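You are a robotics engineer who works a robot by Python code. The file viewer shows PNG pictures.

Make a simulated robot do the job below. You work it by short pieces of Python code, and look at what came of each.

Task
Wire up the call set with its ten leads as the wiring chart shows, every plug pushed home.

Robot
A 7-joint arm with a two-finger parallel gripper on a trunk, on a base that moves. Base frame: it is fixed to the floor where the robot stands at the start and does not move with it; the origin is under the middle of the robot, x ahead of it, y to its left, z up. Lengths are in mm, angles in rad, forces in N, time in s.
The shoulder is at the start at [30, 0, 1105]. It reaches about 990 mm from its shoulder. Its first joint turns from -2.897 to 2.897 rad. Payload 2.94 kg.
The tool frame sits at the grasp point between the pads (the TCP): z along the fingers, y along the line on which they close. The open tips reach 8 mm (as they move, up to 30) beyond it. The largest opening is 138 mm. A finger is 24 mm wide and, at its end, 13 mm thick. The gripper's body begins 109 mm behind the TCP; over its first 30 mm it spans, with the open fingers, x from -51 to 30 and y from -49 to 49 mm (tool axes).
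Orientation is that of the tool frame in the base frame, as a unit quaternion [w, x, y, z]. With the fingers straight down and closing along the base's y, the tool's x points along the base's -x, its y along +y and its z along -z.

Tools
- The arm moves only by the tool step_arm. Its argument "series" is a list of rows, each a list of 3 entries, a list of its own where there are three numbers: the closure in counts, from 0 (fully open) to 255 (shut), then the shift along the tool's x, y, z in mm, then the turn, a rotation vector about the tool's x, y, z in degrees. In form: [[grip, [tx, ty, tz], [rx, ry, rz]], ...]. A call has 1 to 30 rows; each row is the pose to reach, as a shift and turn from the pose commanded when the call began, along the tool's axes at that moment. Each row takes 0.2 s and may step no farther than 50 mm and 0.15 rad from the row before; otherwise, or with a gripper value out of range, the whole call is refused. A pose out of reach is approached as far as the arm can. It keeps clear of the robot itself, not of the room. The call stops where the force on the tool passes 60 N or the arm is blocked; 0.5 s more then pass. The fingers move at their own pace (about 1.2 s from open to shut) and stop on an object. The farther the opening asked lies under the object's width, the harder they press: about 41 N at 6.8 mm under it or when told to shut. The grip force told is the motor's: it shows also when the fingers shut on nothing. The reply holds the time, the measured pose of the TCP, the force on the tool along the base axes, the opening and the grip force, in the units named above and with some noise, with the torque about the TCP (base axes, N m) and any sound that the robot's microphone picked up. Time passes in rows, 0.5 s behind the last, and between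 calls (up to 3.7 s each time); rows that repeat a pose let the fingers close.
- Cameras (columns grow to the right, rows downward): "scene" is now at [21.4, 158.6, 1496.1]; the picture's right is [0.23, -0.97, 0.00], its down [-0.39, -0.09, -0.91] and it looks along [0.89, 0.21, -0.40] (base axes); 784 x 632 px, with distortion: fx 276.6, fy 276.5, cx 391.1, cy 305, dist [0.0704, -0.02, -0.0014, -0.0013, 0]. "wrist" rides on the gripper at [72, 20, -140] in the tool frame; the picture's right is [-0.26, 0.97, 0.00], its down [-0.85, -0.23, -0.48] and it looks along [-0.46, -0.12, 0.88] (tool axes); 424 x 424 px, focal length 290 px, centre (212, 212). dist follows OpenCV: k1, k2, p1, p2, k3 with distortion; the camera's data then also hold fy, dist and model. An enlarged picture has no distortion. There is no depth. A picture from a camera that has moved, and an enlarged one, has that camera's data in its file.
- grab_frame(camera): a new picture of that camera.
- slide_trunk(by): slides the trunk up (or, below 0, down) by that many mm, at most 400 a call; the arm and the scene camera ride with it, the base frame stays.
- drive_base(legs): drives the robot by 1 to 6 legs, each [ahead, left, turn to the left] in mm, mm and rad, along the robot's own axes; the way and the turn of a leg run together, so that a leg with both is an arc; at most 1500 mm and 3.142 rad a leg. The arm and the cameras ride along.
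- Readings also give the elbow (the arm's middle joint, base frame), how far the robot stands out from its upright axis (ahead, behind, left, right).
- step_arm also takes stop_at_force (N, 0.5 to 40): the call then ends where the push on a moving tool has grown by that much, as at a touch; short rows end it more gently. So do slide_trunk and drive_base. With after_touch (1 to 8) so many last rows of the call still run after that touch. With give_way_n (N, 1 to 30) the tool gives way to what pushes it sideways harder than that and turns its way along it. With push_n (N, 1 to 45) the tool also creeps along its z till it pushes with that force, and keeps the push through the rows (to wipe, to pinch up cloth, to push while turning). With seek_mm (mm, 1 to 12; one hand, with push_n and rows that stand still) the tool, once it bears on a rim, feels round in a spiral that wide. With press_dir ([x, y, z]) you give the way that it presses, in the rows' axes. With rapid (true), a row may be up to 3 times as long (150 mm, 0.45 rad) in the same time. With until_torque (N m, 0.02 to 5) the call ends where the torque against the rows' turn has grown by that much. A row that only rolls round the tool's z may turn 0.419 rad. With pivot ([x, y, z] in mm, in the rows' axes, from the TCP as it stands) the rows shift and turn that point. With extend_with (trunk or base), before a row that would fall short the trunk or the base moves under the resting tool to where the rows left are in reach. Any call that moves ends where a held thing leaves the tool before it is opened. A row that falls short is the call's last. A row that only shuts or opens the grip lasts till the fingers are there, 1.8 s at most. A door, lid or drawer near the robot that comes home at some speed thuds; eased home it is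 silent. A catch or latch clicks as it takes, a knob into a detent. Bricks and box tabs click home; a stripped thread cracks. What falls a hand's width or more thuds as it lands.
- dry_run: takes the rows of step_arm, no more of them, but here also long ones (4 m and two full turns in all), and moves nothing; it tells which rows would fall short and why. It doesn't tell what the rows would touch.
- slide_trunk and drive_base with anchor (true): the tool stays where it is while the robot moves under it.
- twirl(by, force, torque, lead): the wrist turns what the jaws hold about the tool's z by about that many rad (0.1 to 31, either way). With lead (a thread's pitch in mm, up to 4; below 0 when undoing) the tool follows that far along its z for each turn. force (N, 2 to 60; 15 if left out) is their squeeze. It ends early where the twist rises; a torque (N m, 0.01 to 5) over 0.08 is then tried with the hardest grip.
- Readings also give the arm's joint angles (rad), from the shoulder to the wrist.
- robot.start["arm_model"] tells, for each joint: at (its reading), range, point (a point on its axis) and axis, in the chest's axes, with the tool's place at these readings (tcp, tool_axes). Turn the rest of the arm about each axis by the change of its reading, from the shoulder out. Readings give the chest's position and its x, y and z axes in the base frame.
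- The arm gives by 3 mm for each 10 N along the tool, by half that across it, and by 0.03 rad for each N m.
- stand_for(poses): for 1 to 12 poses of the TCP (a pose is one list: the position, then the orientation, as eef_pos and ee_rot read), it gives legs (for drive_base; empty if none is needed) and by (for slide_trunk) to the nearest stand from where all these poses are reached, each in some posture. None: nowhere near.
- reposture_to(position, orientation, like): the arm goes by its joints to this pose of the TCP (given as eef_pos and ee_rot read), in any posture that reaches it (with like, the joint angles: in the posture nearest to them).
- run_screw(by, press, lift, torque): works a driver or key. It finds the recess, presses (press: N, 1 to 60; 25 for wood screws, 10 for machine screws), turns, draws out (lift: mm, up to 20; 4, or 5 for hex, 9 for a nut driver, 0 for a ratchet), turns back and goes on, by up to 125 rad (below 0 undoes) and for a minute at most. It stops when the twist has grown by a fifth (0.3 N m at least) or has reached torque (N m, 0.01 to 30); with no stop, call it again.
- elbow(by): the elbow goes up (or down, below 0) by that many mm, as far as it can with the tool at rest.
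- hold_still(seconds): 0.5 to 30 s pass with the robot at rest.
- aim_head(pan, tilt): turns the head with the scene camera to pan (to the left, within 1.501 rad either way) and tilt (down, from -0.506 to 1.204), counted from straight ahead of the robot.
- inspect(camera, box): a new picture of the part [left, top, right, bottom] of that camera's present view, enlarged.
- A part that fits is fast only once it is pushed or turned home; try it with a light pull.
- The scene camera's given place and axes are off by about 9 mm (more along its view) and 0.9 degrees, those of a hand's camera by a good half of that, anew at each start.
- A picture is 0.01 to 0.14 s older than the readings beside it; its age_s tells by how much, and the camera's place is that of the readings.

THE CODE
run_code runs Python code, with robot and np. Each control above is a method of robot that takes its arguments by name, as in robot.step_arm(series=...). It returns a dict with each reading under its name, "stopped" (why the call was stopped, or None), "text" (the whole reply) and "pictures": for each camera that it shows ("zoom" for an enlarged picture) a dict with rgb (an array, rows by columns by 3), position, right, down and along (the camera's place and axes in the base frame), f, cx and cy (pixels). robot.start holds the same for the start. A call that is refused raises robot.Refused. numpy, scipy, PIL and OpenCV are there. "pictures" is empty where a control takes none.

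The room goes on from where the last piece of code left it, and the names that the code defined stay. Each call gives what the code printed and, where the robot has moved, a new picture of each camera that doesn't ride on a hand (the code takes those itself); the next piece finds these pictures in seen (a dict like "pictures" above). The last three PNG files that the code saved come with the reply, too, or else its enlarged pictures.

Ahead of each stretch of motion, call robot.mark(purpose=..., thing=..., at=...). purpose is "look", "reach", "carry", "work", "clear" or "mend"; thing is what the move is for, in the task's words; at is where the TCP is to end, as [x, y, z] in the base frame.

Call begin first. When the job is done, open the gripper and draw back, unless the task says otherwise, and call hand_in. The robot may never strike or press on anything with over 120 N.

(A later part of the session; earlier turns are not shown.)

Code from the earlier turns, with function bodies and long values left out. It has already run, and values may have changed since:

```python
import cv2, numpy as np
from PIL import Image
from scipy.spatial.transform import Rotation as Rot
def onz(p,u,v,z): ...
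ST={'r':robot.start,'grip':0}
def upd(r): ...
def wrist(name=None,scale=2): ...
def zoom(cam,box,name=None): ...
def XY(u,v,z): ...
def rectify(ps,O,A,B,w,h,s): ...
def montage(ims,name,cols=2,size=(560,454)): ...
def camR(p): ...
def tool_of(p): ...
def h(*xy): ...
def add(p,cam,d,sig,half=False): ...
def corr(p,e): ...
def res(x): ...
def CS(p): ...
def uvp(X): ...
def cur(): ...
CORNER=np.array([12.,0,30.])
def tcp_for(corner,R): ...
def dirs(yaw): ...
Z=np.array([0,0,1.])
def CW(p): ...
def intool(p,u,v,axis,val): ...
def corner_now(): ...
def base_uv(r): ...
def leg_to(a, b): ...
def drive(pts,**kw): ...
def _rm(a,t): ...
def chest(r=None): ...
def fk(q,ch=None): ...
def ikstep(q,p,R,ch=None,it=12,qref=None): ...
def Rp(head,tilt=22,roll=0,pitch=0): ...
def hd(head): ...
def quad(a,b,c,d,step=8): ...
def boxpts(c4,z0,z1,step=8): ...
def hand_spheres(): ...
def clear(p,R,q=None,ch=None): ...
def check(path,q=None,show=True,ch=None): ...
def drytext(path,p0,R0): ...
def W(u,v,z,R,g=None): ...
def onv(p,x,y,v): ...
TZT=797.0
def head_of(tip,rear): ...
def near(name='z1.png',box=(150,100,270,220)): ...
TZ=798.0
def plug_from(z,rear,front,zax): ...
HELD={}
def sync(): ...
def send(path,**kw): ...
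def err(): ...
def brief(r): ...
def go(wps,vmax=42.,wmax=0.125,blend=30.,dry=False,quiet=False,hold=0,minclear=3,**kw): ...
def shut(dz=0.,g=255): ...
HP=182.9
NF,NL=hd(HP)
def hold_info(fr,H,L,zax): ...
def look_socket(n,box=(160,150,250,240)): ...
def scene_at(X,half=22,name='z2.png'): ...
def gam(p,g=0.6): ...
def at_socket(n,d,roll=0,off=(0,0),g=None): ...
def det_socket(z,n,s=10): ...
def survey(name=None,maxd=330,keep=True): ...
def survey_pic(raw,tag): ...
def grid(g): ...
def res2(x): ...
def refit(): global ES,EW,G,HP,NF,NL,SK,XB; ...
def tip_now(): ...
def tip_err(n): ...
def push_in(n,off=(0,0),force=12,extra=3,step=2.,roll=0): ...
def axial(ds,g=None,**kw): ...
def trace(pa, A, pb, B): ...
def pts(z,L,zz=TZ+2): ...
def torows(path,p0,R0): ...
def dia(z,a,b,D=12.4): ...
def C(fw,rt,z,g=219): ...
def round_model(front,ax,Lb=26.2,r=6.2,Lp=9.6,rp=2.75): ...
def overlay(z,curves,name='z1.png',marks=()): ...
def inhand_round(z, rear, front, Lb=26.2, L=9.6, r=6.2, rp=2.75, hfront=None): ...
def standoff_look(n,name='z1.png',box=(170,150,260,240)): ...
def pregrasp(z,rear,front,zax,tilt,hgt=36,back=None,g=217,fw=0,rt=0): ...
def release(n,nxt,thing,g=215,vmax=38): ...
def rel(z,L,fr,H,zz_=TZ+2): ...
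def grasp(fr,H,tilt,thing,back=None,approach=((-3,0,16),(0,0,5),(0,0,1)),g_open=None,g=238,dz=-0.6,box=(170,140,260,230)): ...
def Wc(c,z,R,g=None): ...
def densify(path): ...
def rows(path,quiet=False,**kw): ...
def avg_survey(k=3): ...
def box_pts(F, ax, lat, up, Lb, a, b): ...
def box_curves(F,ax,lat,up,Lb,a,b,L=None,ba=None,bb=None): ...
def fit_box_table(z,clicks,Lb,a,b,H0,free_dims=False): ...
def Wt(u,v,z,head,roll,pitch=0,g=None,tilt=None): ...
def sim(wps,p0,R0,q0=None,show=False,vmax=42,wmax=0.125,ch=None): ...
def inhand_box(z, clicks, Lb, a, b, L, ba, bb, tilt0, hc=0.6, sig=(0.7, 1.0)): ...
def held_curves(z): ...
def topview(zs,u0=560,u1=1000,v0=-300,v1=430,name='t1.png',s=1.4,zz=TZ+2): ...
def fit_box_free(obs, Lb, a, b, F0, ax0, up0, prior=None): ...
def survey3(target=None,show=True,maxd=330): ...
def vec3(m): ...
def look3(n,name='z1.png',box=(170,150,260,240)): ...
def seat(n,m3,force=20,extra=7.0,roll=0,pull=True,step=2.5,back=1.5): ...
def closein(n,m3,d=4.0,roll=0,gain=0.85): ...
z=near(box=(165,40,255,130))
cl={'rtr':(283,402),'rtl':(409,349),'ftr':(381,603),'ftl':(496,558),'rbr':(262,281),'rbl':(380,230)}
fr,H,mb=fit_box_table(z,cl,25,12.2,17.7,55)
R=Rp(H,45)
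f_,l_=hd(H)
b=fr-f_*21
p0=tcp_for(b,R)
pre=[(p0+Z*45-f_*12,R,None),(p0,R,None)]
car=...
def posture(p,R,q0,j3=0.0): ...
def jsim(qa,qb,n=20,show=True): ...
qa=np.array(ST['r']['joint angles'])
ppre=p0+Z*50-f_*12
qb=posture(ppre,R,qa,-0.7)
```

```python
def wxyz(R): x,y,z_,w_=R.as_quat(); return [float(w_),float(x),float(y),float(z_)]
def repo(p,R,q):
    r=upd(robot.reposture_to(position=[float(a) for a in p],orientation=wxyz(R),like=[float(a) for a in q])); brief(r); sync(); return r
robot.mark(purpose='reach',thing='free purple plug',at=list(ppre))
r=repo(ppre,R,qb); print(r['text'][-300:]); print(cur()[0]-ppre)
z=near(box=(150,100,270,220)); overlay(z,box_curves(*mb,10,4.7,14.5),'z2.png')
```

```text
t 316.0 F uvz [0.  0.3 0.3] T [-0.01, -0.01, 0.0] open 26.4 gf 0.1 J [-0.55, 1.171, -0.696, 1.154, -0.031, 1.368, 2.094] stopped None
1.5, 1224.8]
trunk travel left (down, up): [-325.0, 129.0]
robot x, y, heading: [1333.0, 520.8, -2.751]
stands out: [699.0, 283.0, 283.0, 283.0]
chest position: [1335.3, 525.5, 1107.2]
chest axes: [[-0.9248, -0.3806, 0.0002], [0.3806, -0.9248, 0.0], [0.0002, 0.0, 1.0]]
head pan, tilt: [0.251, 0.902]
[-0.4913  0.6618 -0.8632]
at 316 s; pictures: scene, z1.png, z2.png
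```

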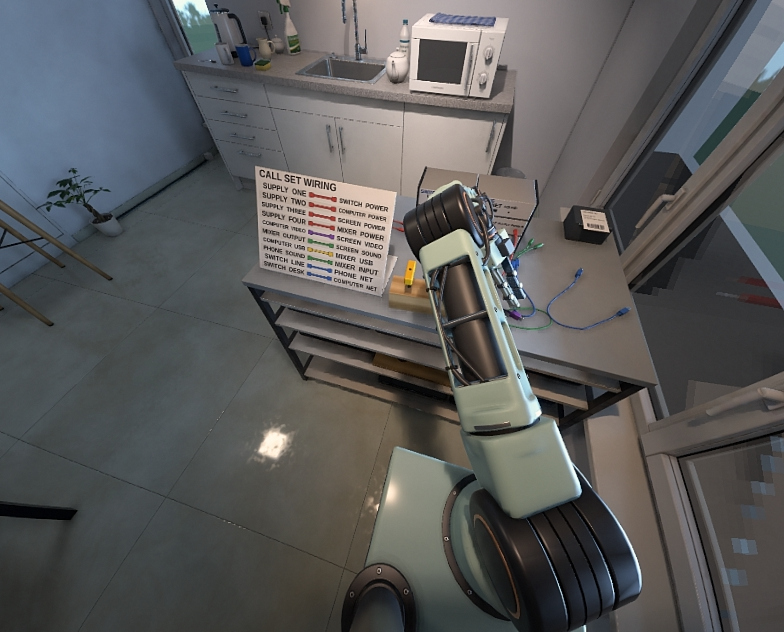

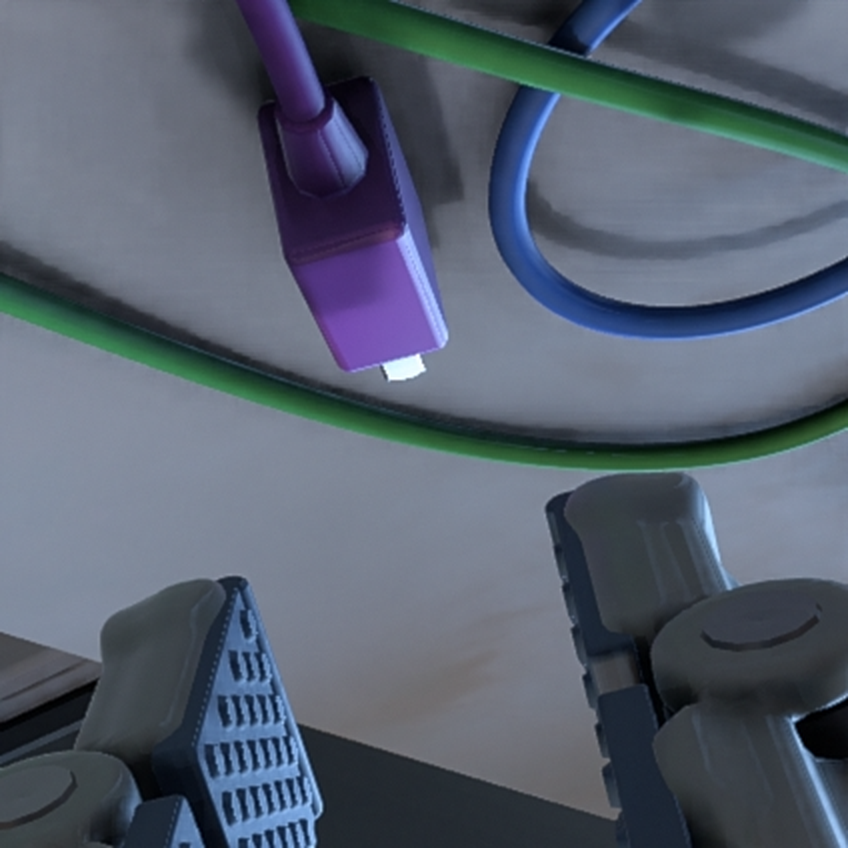

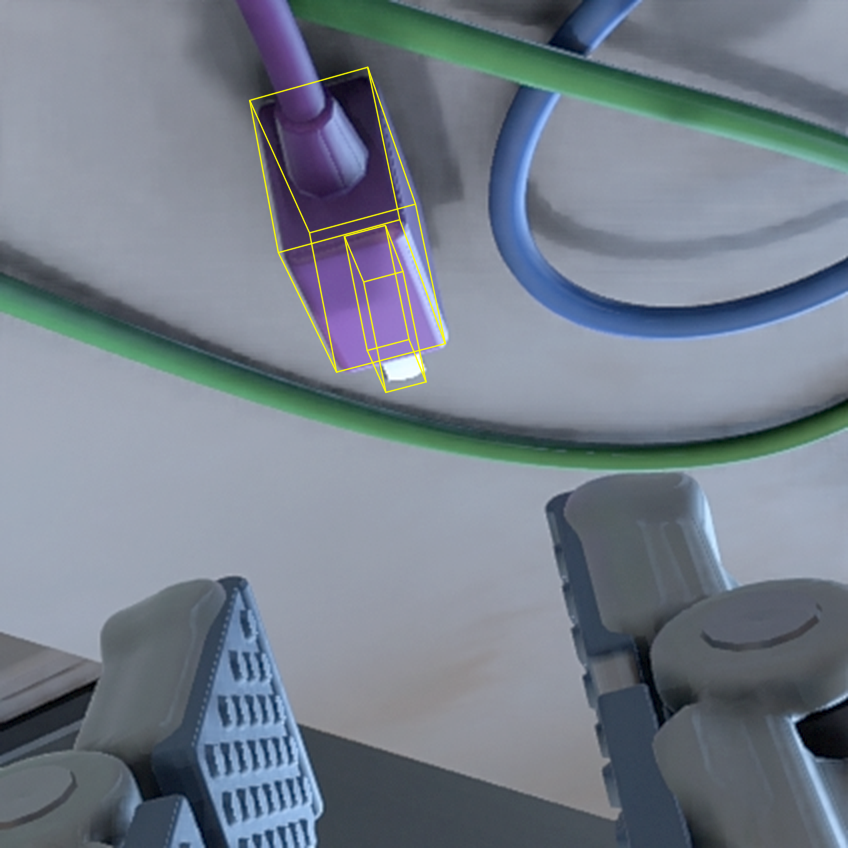

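```python
cl={'rtr':(285,264),'rtl':(407,230),'ftr':(342,374),'ftl':(449,345),'rbr':(256,106),'rbl':(375,73)}
fr,H,mb=fit_box_table(z,cl,25,12.2,17.7,67)
mf=fit_box_free([(z,{k:h(*v) for k,v in cl.items()})],25,12.2,17.7,fr,hd(H)[0],Z)
z=grasp(fr,H,45,'free purple plug',back=21.5,approach=((-8,0,20),(-1,0,6),(0,0,1.5)),g_open=214,g=255,dz=3.5)
```

```text
front [878.6 105.8 806.5] head 67.7 dz -0.3 dims [25.  12.2 17.7] rms 2.4
front [877.9 104.6 806.7] ax [ 0.38  0.92 -0.04] up [0.02 0.03 1.  ] rms 0.3
t 318.4 F uvz [ 0.7 -0.7  1.5] T [0.03, 0.01, 0.03] open 12.4 gf 41.0 J [-0.532, 1.246, -0.679, 1.169, -0.012, 1.285, 2.122] stopped None
   >> mean force: [-0.63, -0.21, 0.57]
corner [869.4  85.7 800.5] want [870.4  85.9 800.5] (array([-1. , -0.2,  0. ]), array([-0.11, -0.02,  0.1 ]))
at 318 s; pictures: scene, z1.png
```

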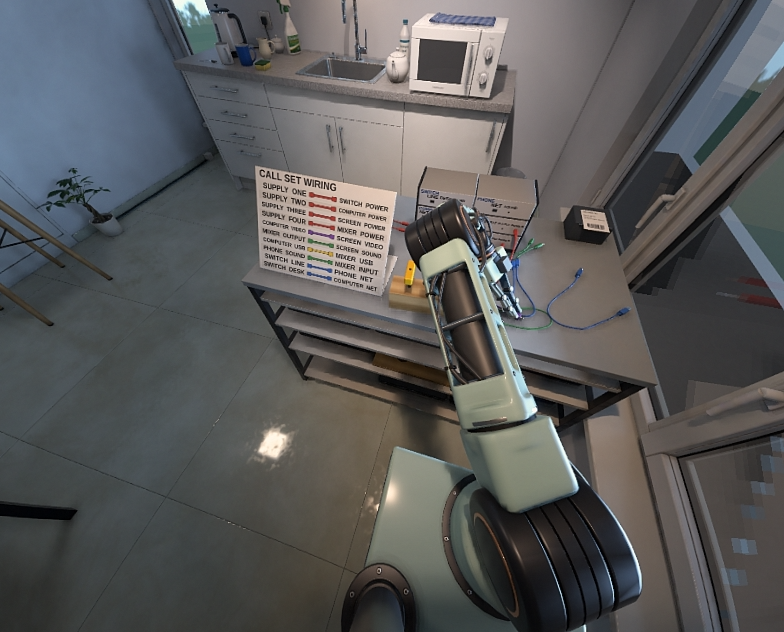

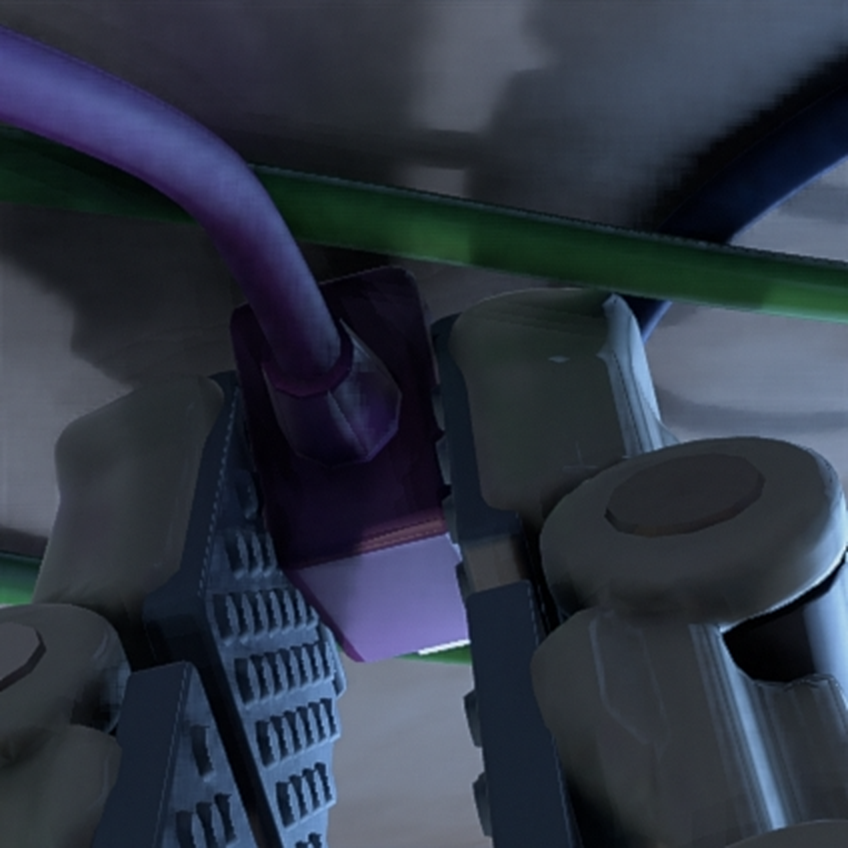

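```python
inhand_box(z,{'rbr':(227,313),'rbl':(414,262),'rtr':(278,573),'ftr':(355,664)},25,12.2,17.7,10,4.7,14.5,47,hc=2.2,sig=(1.0,1.0))
overlay(z,held_curves(z),'z2.png'); sync()
t0=uvp(tip_now())
car=[Wt(t0[0],t0[1]-3,TZ+80,H,0,pitch=-2),Wt(835,70,TZ+210,100,10),Wt(735,-30,TZ+240,160,55),Wt(655,-135,TZ+165,183,90),at_socket('CO_VIDEO',20,90,off=(-2,10)),at_socket('CO_VIDEO',11,90)]
o=sim(car,*ST['cmd'],vmax=32); print(o)
if o['lim']>0.1 and min(v[0] for v in o['cl'].values())>15:
    robot.mark(purpose='carry',thing='second purple plug to COMPUTER VIDEO',at=list(car[-1][0]))
    go(car,vmax=32,hold=2); z,m3=look3('CO_VIDEO'); wrist('w1.png'); zoom('scene',(420,190,600,370),'z2.png')
```

```text
front in tool [-6.41  0.32 38.85] tilt 47.4 corner behind front 19.0, above bottom 1.3 res [ 0.4 -0.3 -0.6  1.1  0.2 -0.9 -0.8  0.  -0.9  0.4  1.1]
{'n': 27, 'lim': 0.37, 'dq': 0.2, 'tot': 10.4, 'em': 0.0, 'cl': {'block': (51, 'cam', 26), 'red': (33, 'cam', 24), 'table': (36, 'j6', 26)}, 'q': array([-0.25,  1.34, -0.49,  1.37, -0.55, -1.45,  2.21]), 'elbow': array([1057.,  -56., 1161.])}
rows 29 clear {'stack': (45, 'finger', 26), 'block': (51, 'cam', 26), 'red': (33, 'cam', 24), 'table': (36, 'j6', 26)} limit margin 0.37 ikerr 0.000 q end [-0.25  1.34 -0.49  1.37 -0.55 -1.45  2.21] elbow [1057.2  -56.4 1161.3]
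t 324.6 F uvz [1.1 0.3 0. ] T [-0.04, -0.04, 0.01] open 12.4 gf 41.5 J [-0.255, 1.332, -0.497, 1.386, -0.553, -1.457, 2.213] stopped None
   >> mean force: [-0.07, -0.1, -0.2]
panel offset fwd,left,up [-0.76  0.57  0.85] {'SW_LINE': 0.12, 'SW_DESK': 0.19, 'SW_POWER': 0.19, 'CO_NET': 0.13, 'CO_USB': 0.07, 'MI_USB': 0.04, 'ONE': 0.25, 'TWO': 0.09}
tip vs socket [-11.01  -1.53  -2.48]
at 325 s; pictures: scene, z1.png, w1.png, z2.png
```

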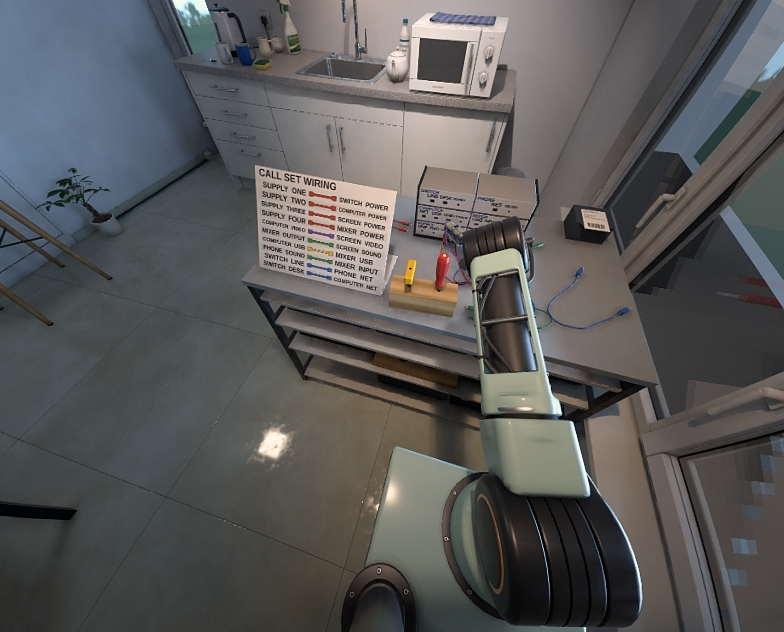

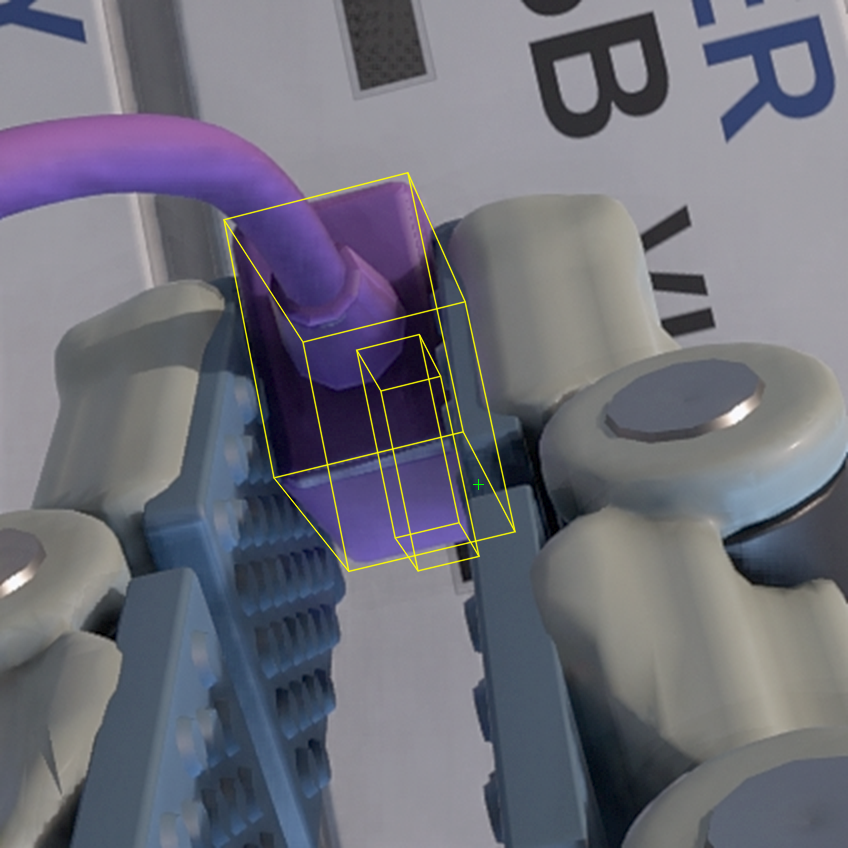

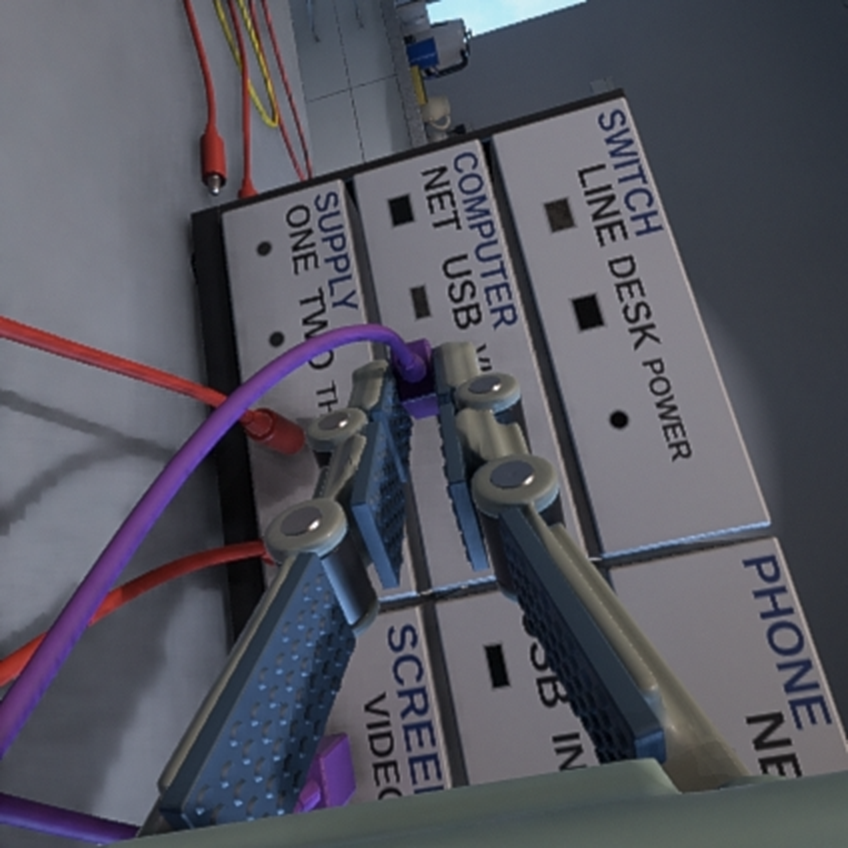

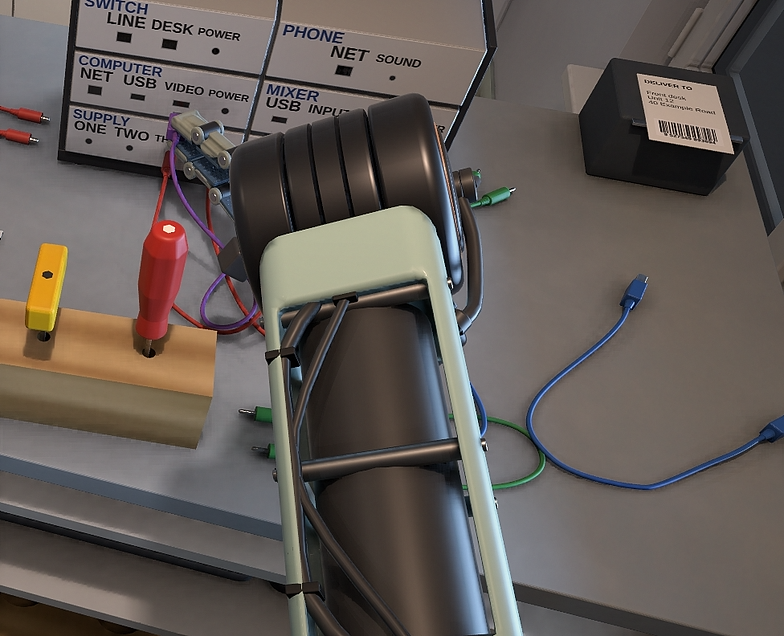

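```python
raw=zoom('wrist',(170,140,260,230)); z=CW(raw)
im=np.array(Image.fromarray(raw['rgb']).resize((848,848),Image.LANCZOS)); Image.fromarray((255*(im/255.)**0.6).astype(np.uint8)).save('z1.png')
```

```text
at 325 s; pictures: z1.png
```

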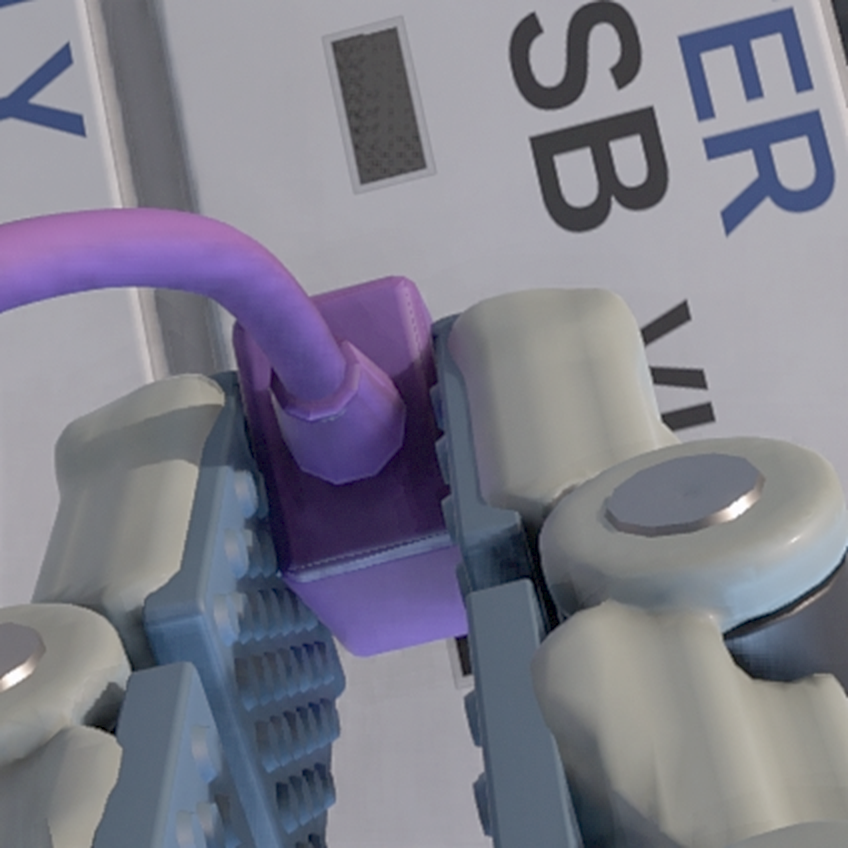

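```python
inhand_box(z,{'rbr':(229,322),'rbl':(413,270),'rtr':(280,584),'ftr':(353,658)},25,12.2,17.7,10,4.7,14.5,50,hc=1.2,sig=(0.4,3.0))
m3=survey3(); print(tip_err('CO_VIDEO')-m3)
Rn=Rp(HP,HELD['tilt'],90); print(clear(at_socket('CO_VIDEO',4,90)[0],Rn))
z,m3=closein('CO_VIDEO',m3,roll=90,gain=0.75)
if np.abs((tip_err('CO_VIDEO')-m3)[1:]).max()<2: ok=seat('CO_VIDEO',m3,roll=90); z=CW(zoom('wrist',(170,150,260,240))); overlay(z,held_curves(z),'z2.png')
```

```text
front in tool [-6.21  0.2  39.7 ] tilt 50.2 corner behind front 19.1, above bottom 1.1 res [-0.2 -0.5 -0.2  1.2  0.4 -0.6 -0.5 -0.  -0.3  0.1  0.7]
panel offset fwd,left,up [-0.74  0.58  0.85] {'SW_LINE': 0.11, 'SW_DESK': 0.19, 'SW_POWER': 0.2, 'CO_NET': 0.13, 'CO_USB': 0.06, 'MI_USB': 0.05, 'ONE': 0.25, 'TWO': 0.12}
[-10.5492  -0.3319  -2.4948]
{'chart': (173, 'cam'), 'stack': (40, 'finger'), 'block': (54, 'cam'), 'red': (39, 'cam'), 'yel': (84, 'cam'), 'printer': (333, 'palm'), 'window': (347, 'j6'), 'table': (34, 'j6')}
panel offset fwd,left,up [-1.49 -0.59  0.46] {'SW_LINE': 0.04, 'SW_DESK': 0.1, 'SW_POWER': 0.14, 'CO_NET': 0.12, 'CO_USB': 0.03, 'MI_USB': 0.03, 'ONE': 0.08, 'TWO': 0.06}
tip vs socket [-4.65  0.3  -0.85]
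t 327.7 F uvz [17.   1.6 -2.4] T [0.05, -0.03, 0.26] open 12.4 gf 40.7 J [-0.244, 1.346, -0.475, 1.316, -0.534, -1.384, 2.227] stopped None
   >> heard: snap
pushed: tip [11.05  0.41 -0.16] SNAP
t 328.6 F uvz [-2.8  0.9 -1.7] T [0.06, -0.02, -0.02] open 12.4 gf 40.5 J [-0.265, 1.34, -0.489, 1.342, -0.501, -1.389, 2.222] stopped None
pulled: tip [11.39  1.04 -0.98] force along 2.8
at 329 s; pictures: scene, z1.png, z2.png
```

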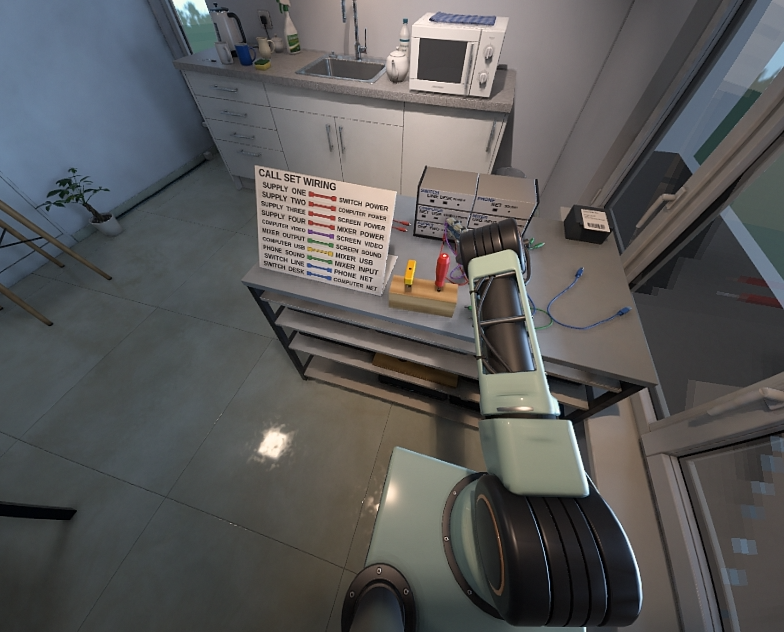

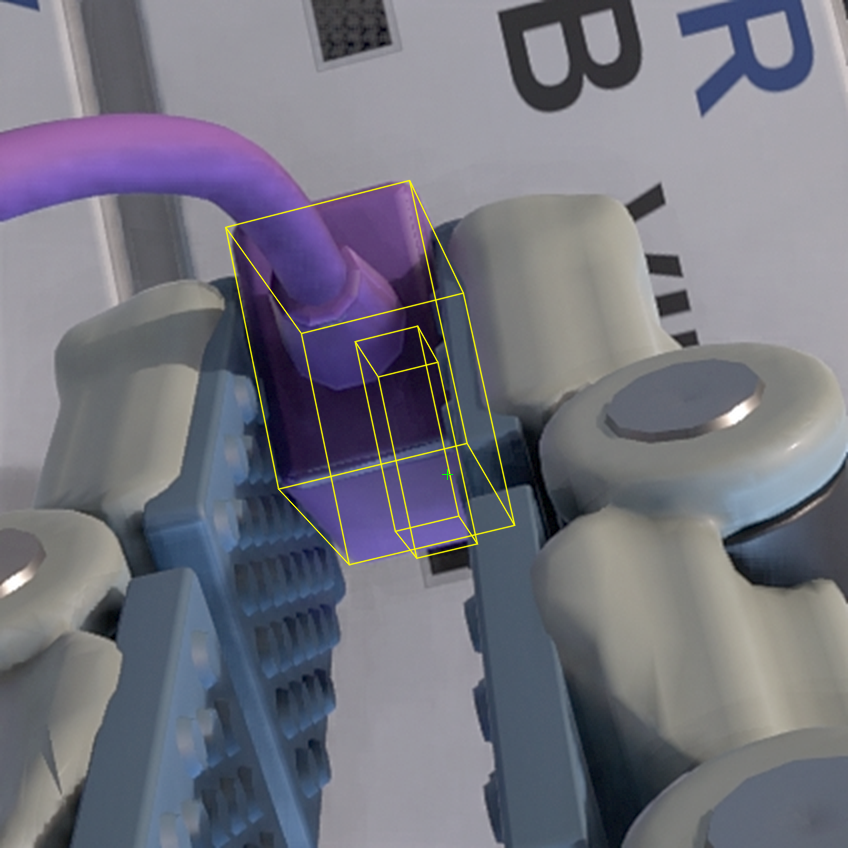

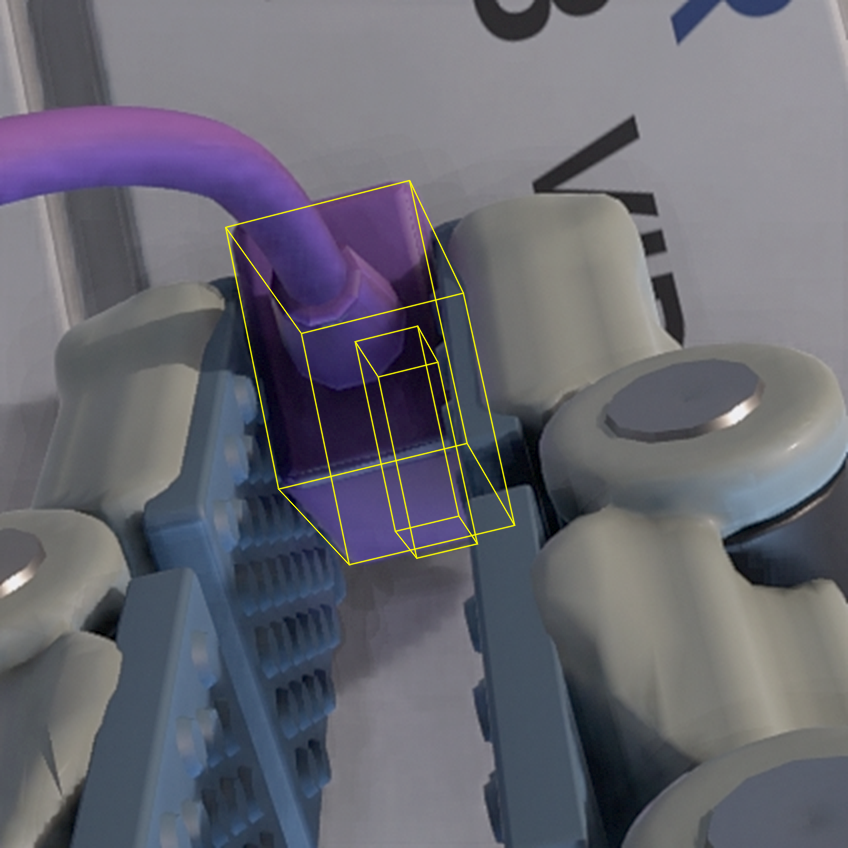

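```python
pc,Rc=ST['cmd']; ax=-Rc.apply([0,0,1]); p1=pc+ax*22-NF*4
for nm,mid in {'a':[W(720,-90,TZ+190,Rp(190,35,50),215),W(820,-20,TZ+200,Rp(235,20,5),218)],
               'b':[W(700,-100,TZ+190,Rp(178,30,40),215),W(780,-40,TZ+200,Rp(200,15,-5),218)],
               'c':[W(720,-90,TZ+190,Rp(205,40,70),215),W(820,-20,TZ+200,Rp(250,25,25),218)]}.items():
    nxt=[(pc+ax*50-NF*2+Z*12,Rc,212)]+mid+[W(880,-8,TZ+45,Rp(265,16.5),220)]
    print(nm,sim(nxt,p1,Rc,show=4,vmax=42))
```

```text
0 [-0.26  1.29 -0.51  1.49 -0.53 -1.5   2.19] elbow [1059.  -56. 1178.] wrist [873.  64. 906.]
4 [-0.33  1.11 -0.81  1.56 -0.92 -1.51  2.21] elbow [1083.  -67. 1244.] wrist [ 862.  121. 1045.]
8 [-0.4   1.03 -1.07  1.47 -1.29 -1.55  2.17] elbow [1102.  -79. 1276.] wrist [ 843.  133. 1169.]
12 [-0.46  1.03 -1.22  1.39 -1.54 -1.64  1.9 ] elbow [1110.  -92. 1281.] wrist [ 835.  120. 1229.]
16 [-0.59  1.02 -1.37  1.42 -1.76 -1.63  1.56] elbow [1132. -126. 1289.] wrist [ 847.   80. 1277.]
20 [-0.67  1.11 -1.3   1.65 -1.78 -1.49  0.95] elbow [1133. -158. 1257.] wrist [ 876.   69. 1176.]
a {'n': 23, 'lim': 0.36, 'dq': 0.17, 'tot': 5.8, 'em': 0.0, 'cl': {'block': (51, 'cam', 0), 'red': (37, 'cam', 0), 'table': (45, 'j6', 0)}, 'q': array([-0.68,  1.16, -1.26,  1.71, -1.75, -1.44,  0.75]), 'elbow': array([1130., -166., 1241.])}
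0 [-0.26  1.29 -0.51  1.49 -0.53 -1.5   2.19] elbow [1059.  -56. 1178.] wrist [873.  64. 906.]
4 [-0.4   1.07 -0.82  1.6  -0.92 -1.35  2.25] elbow [1095.  -84. 1258.] wrist [ 865.   91. 1058.]
8 [-0.56  0.97 -1.1   1.5  -1.39 -1.25  2.4 ] elbow [1132. -116. 1297.] wrist [ 846.   64. 1200.]
12 [-0.69  0.99 -1.29  1.42 -1.75 -1.29  2.35] elbow [1152. -149. 1297.] wrist [ 843.   15. 1267.]
16 [-0.82  1.01 -1.39  1.47 -1.96 -1.27  2.1 ] elbow [1175. -182. 1292.] wrist [ 859.  -28. 1277.]
20 [-0.74  0.96 -1.22  1.65 -1.91 -1.23  1.43] elbow [1165. -158. 1304.] wrist [ 881.   26. 1209.]
24 [-0.61  0.99 -1.07  1.71 -1.92 -1.25  0.86] elbow [1138. -133. 1291.] wrist [ 886.   63. 1143.]
b {'n': 26, 'lim': 0.5, 'dq': 0.17, 'tot': 7.1, 'em': 0.0, 'cl': {'block': (51, 'cam', 0), 'red': (37, 'cam', 0), 'table': (45, 'j6', 0)}, 'q': array([-0.6 ,  0.99, -1.05,  1.71, -1.92, -1.26,  0.8 ]), 'elbow': array([1135., -131., 1289.])}
0 [-0.26  1.29 -0.51  1.49 -0.53 -1.5   2.19] elbow [1059.  -56. 1178.] wrist [873.  65. 906.]
4 [-0.17  1.23 -0.77  1.32 -0.96 -1.72  2.3 ] elbow [1058.  -20. 1203.] wrist [ 823.  165. 1017.]
8 [-0.09  1.26 -0.93  1.   -1.21 -1.91  2.24] elbow [1054.   13. 1198.] wrist [ 769.  200. 1110.]
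12 [-0.08  1.24 -1.05  0.8  -1.44 -2.01  1.98] elbow [1055.   18. 1206.] wrist [ 744.  180. 1185.]
16 [-0.23  1.15 -1.13  0.91 -1.79 -1.98  1.54] elbow [1072.  -27. 1241.] wrist [ 756.  127. 1242.]
20 [-0.64  1.14 -1.24  1.64 -1.8  -1.47  0.83] elbow [1125. -153. 1248.] wrist [ 873.   71. 1148.]
c {'n': 22, 'lim': 0.0, 'dq': 0.23, 'tot': 7.8, 'em': 0.021, 'cl': {'block': (51, 'cam', 0), 'red': (37, 'cam', 0), 'table': (45, 'j6', 0)}, 'q': array([-0.68,  1.14, -1.24,  1.71, -1.77, -1.42,  0.76]), 'elbow': array([1130., -163., 1246.])}
at 329 s; pictures: none, as the robot has not moved
```

```python
nxt=[(pc+ax*50-NF*2+Z*12,Rc,212),W(700,-100,TZ+190,Rp(180,30,42),215),W(790,-35,TZ+190,Rp(212,15,-3),218),W(880,-6,TZ+50,Rp(265,16.5),220)]
print(sim(nxt,p1,Rc,vmax=44))
r=release('CO_VIDEO',nxt,'green plug',g=213,vmax=44)
z=near(box=(140,90,280,230)); wrist('w1.png'); zoom('scene',(420,210,600,390),'z2.png');
```

```text
{'n': 25, 'lim': 0.5, 'dq': 0.17, 'tot': 6.5, 'em': 0.0, 'cl': {'block': (51, 'cam', 0), 'red': (37, 'cam', 0), 'table': (46, 'j6', 0)}, 'q': array([-0.62,  1.03, -1.12,  1.71, -1.89, -1.31,  0.79]), 'elbow': array([1134., -139., 1280.])}
rows 30 clear {'stack': (25, 'finger', 0), 'block': (50, 'cam', 3), 'red': (37, 'cam', 4), 'table': (36, 'j6', 0)} limit margin 0.50 ikerr 0.000 q end [-0.62  1.03 -1.12  1.71 -1.89 -1.31  0.79] elbow [1134.2 -139.4 1280. ]
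t 335.4 F uvz [ 0.  -0.2  0.1] T [-0.02, 0.03, 0.0] open 19.5 gf 0.0 J [-0.62, 1.007, -1.103, 1.707, -1.906, -1.299, 0.796] stopped None
(array([ 2.3, -0. ,  1.9]), array([-0.14, -0.2 , -0.02]))
at 335 s; pictures: scene, z1.png, w1.png, z2.png
```

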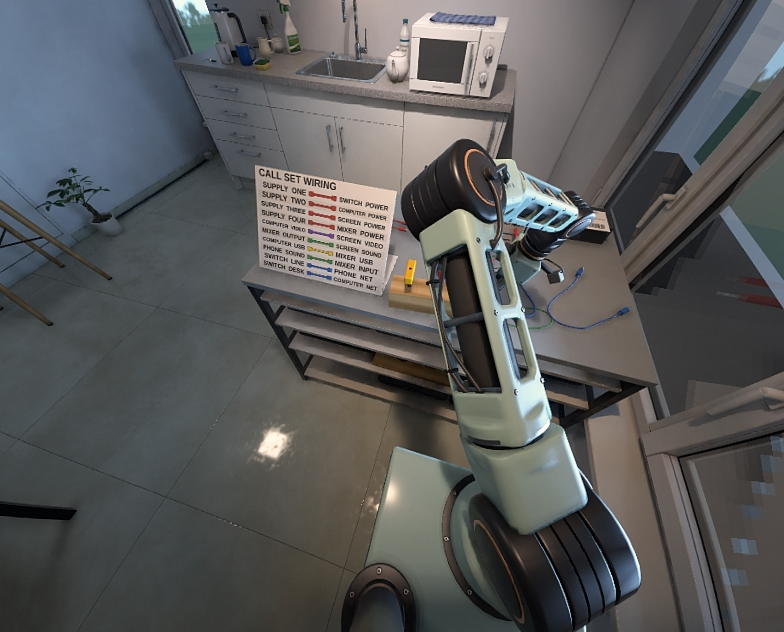

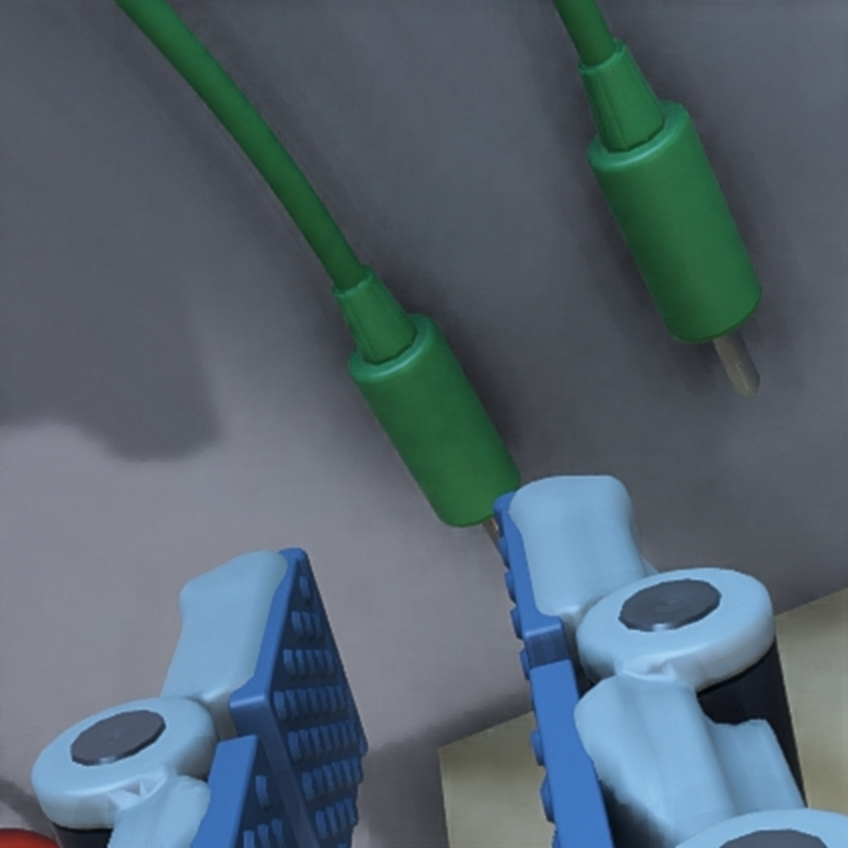

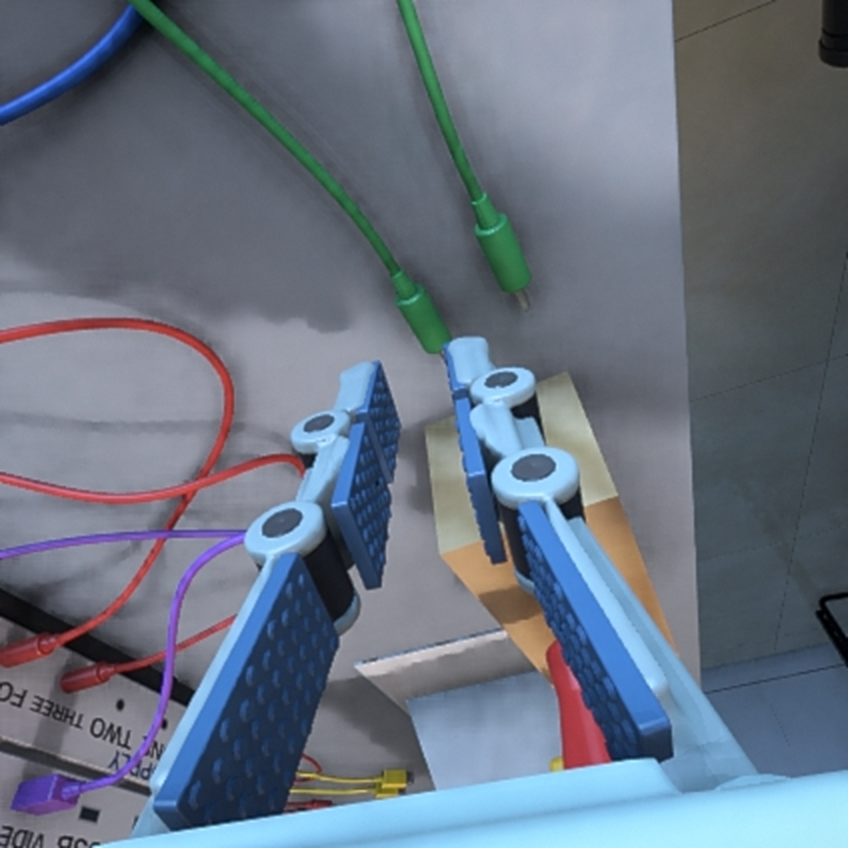

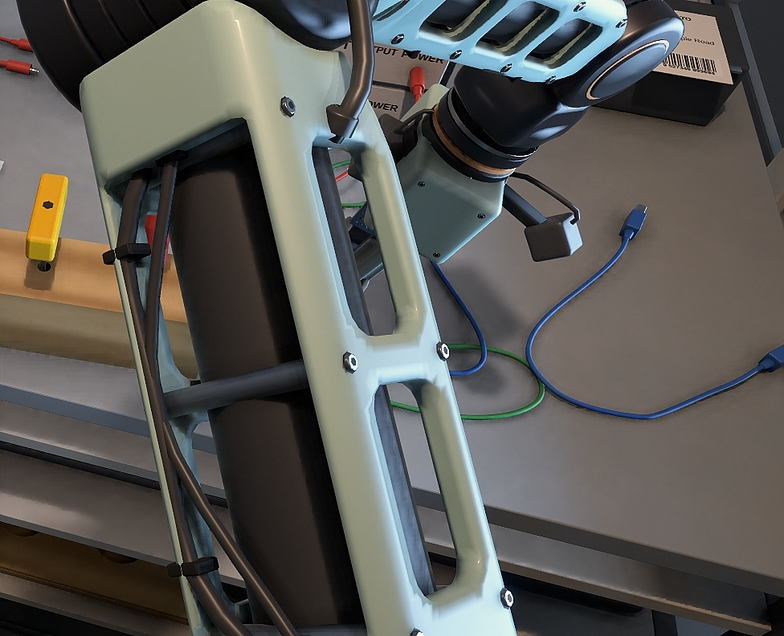

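```python
fr2,H2=plug_from(z,(638,137),(716,305),TZ+6.2); print('pin',np.linalg.norm(onz(z,*h(749,394),TZ+6.2)-fr2))
fr,H=plug_from(z,(392,348),(479,494),TZ+6.2)
overlay(z,round_model(fr,hd(H)[0],26.2,6.2,14,1.8)+round_model(fr2,hd(H2)[0],26.2,6.2,14,1.8),'z2.png')
z=grasp(fr,H,16.5,'green plug')
```

```text
rear [917.6   1.3 804.2] front [921.2 -23.5 804.2] len 25.1 head 278.3
pin 14.462110254202239
rear [881.8 -14.1 804.2] front [884.9 -39.5 804.2] len 25.6 head 276.9
t 337.6 F uvz [ 0.2 -0.6  5.7] T [-0.03, -0.02, 0.0] open 12.4 gf 13.0 J [-0.572, 1.101, -1.019, 1.646, -1.883, -1.281, 0.609] stopped None
   >> mean force: [-0.13, -0.49, 4.94]
corner [879.3 -14.6 797.6] want [881.9 -15.4 796.4] (array([-0.7,  0.9,  2.8]), array([-0.03, -0.33,  0.02]))
at 338 s; pictures: scene, z2.png, z1.png
```

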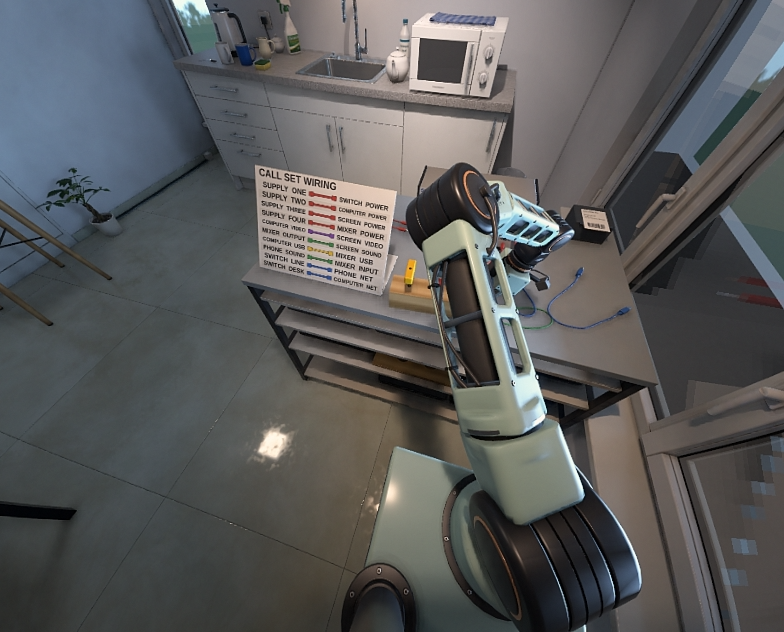

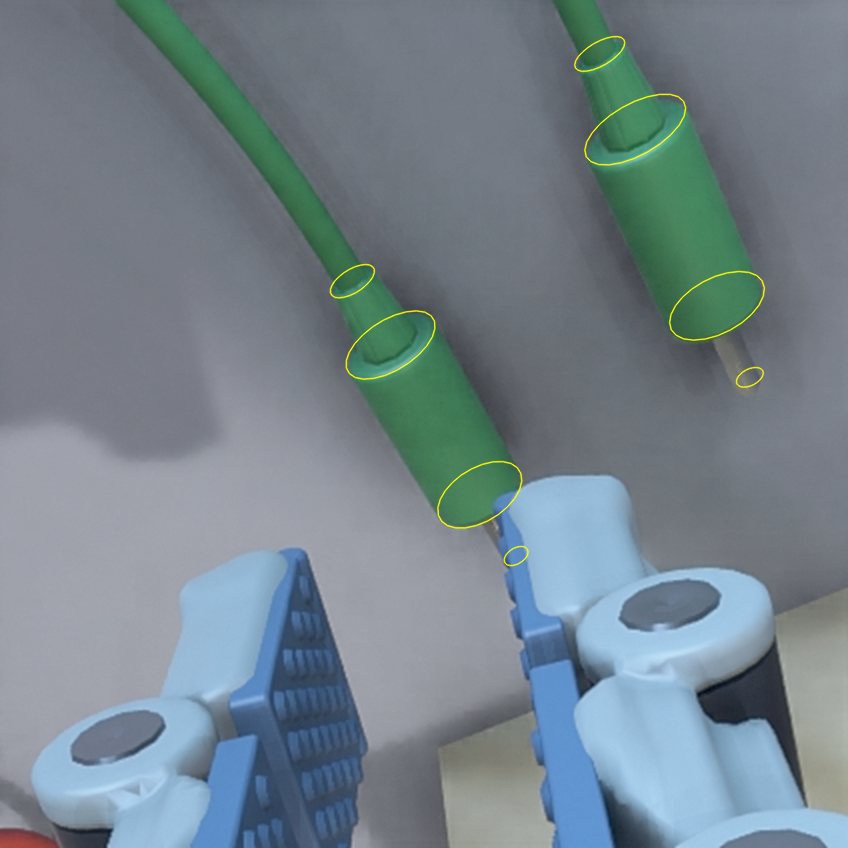

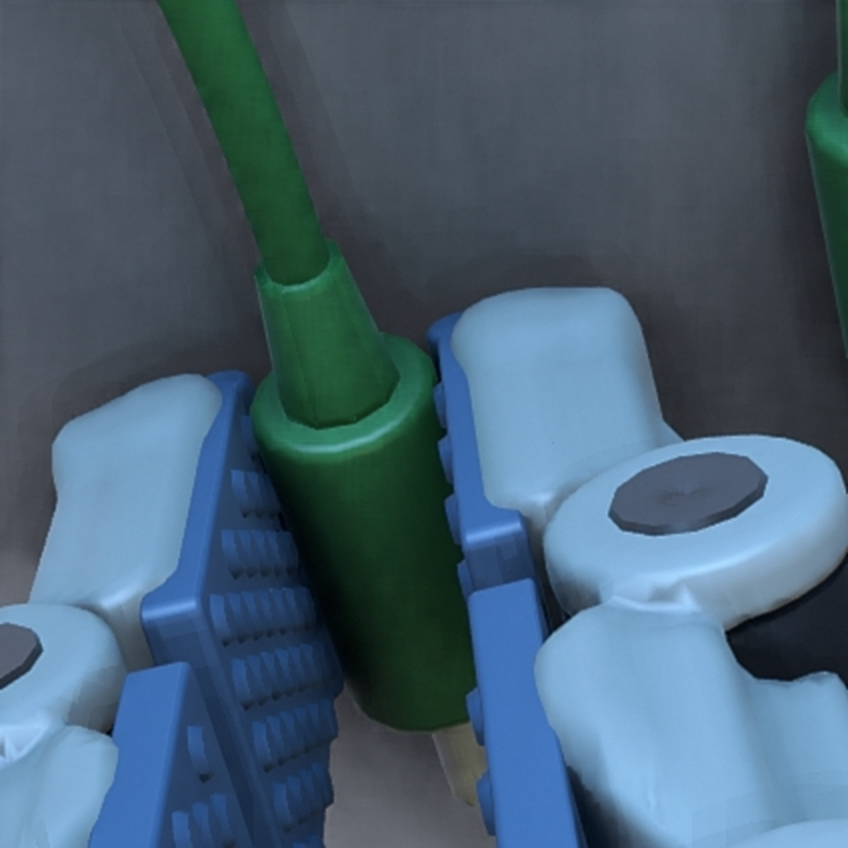

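```python
inhand_round(z,(345,395),(431,670),Lb=25.8,L=14.0,rp=1.75); overlay(z,held_curves(z),'z2.png'); sync()
t0=uvp(tip_now()); print(t0)
for pit,Hh in ((25,230),(40,230),(40,215),(15,250)):
    lift=[Wt(t0[0]-2,t0[1]+8,TZ+60,H-2,0),Wt(830,50,TZ+230,255,0,pit*0.5),Wt(805,85,TZ+520,Hh,0,pit)]
    lay=[Wt(870,130,TZ+480,Hh,0,pit),Wt(740,50,TZ+300,210,0,pit*0.5),Wt(655,-8,TZ+120,190,0),at_socket('SC_SOUND',12)]
    print(pit,Hh,sim(lift,*ST['cmd'])); print('   ',sim(lift+lay,*ST['cmd']))
```

```text
tool y -0.28 0.31
[-27.2006   0.      35.0424] tilt 17.1
[884.  -53.3 804.1]
25 230 {'n': 14, 'lim': 0.13, 'dq': 0.12, 'tot': 3.8, 'em': 0.0, 'cl': {}, 'q': array([-0.1 ,  0.61, -1.23,  0.97, -1.76, -1.88,  1.7 ]), 'elbow': array([1186.,   34., 1393.])}
    {'n': 29, 'lim': 0.13, 'dq': 0.16, 'tot': 8.9, 'em': 0.0, 'cl': {'stack': (33, 'palm', 28)}, 'q': array([-0.4 ,  1.41, -1.26,  0.83, -1.78, -1.18,  2.72]), 'elbow': array([1067.,  -93., 1152.])}
40 230 {'n': 14, 'lim': 0.21, 'dq': 0.1, 'tot': 3.4, 'em': 0.0, 'cl': {}, 'q': array([-0.13,  0.54, -1.17,  1.26, -1.65, -1.79,  1.51]), 'elbow': array([1206.,   30., 1408.])}
    {'n': 29, 'lim': 0.18, 'dq': 0.19, 'tot': 8.8, 'em': 0.0, 'cl': {'stack': (33, 'palm', 28)}, 'q': array([-0.4 ,  1.4 , -1.22,  0.83, -1.82, -1.16,  2.73]), 'elbow': array([1067.,  -91., 1156.])}
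40 215 {'n': 14, 'lim': 0.3, 'dq': 0.12, 'tot': 4.1, 'em': 0.0, 'cl': {}, 'q': array([-0.52,  0.39, -1.43,  1.53, -1.76, -1.48,  1.61]), 'elbow': array([1266.,  -17., 1436.])}
    {'n': 29, 'lim': 0.28, 'dq': 0.19, 'tot': 9.0, 'em': 0.0, 'cl': {'stack': (33, 'palm', 28)}, 'q': array([-0.4 ,  1.4 , -1.22,  0.83, -1.82, -1.16,  2.73]), 'elbow': array([1067.,  -91., 1156.])}
15 250 {'n': 14, 'lim': 0.0, 'dq': 0.38, 'tot': 5.2, 'em': 0.176, 'cl': {}, 'q': array([ 0.26,  0.76, -0.98,  0.43, -1.71, -2.01,  1.67]), 'elbow': array([1155.,  115., 1354.])}
    {'n': 29, 'lim': 0.0, 'dq': 0.83, 'tot': 19.3, 'em': 5.398, 'cl': {'stack': (33, 'palm', 28), 'window': (-42, 'fore', 15), 'table': (-106, 'j6', 15)}, 'q': array([ 2.86,  2.06, -1.5 ,  0.03, -2.29, -2.01,  3.  ]), 'elbow': array([1716.,   96.,  934.])}
at 338 s; pictures: z2.png
```

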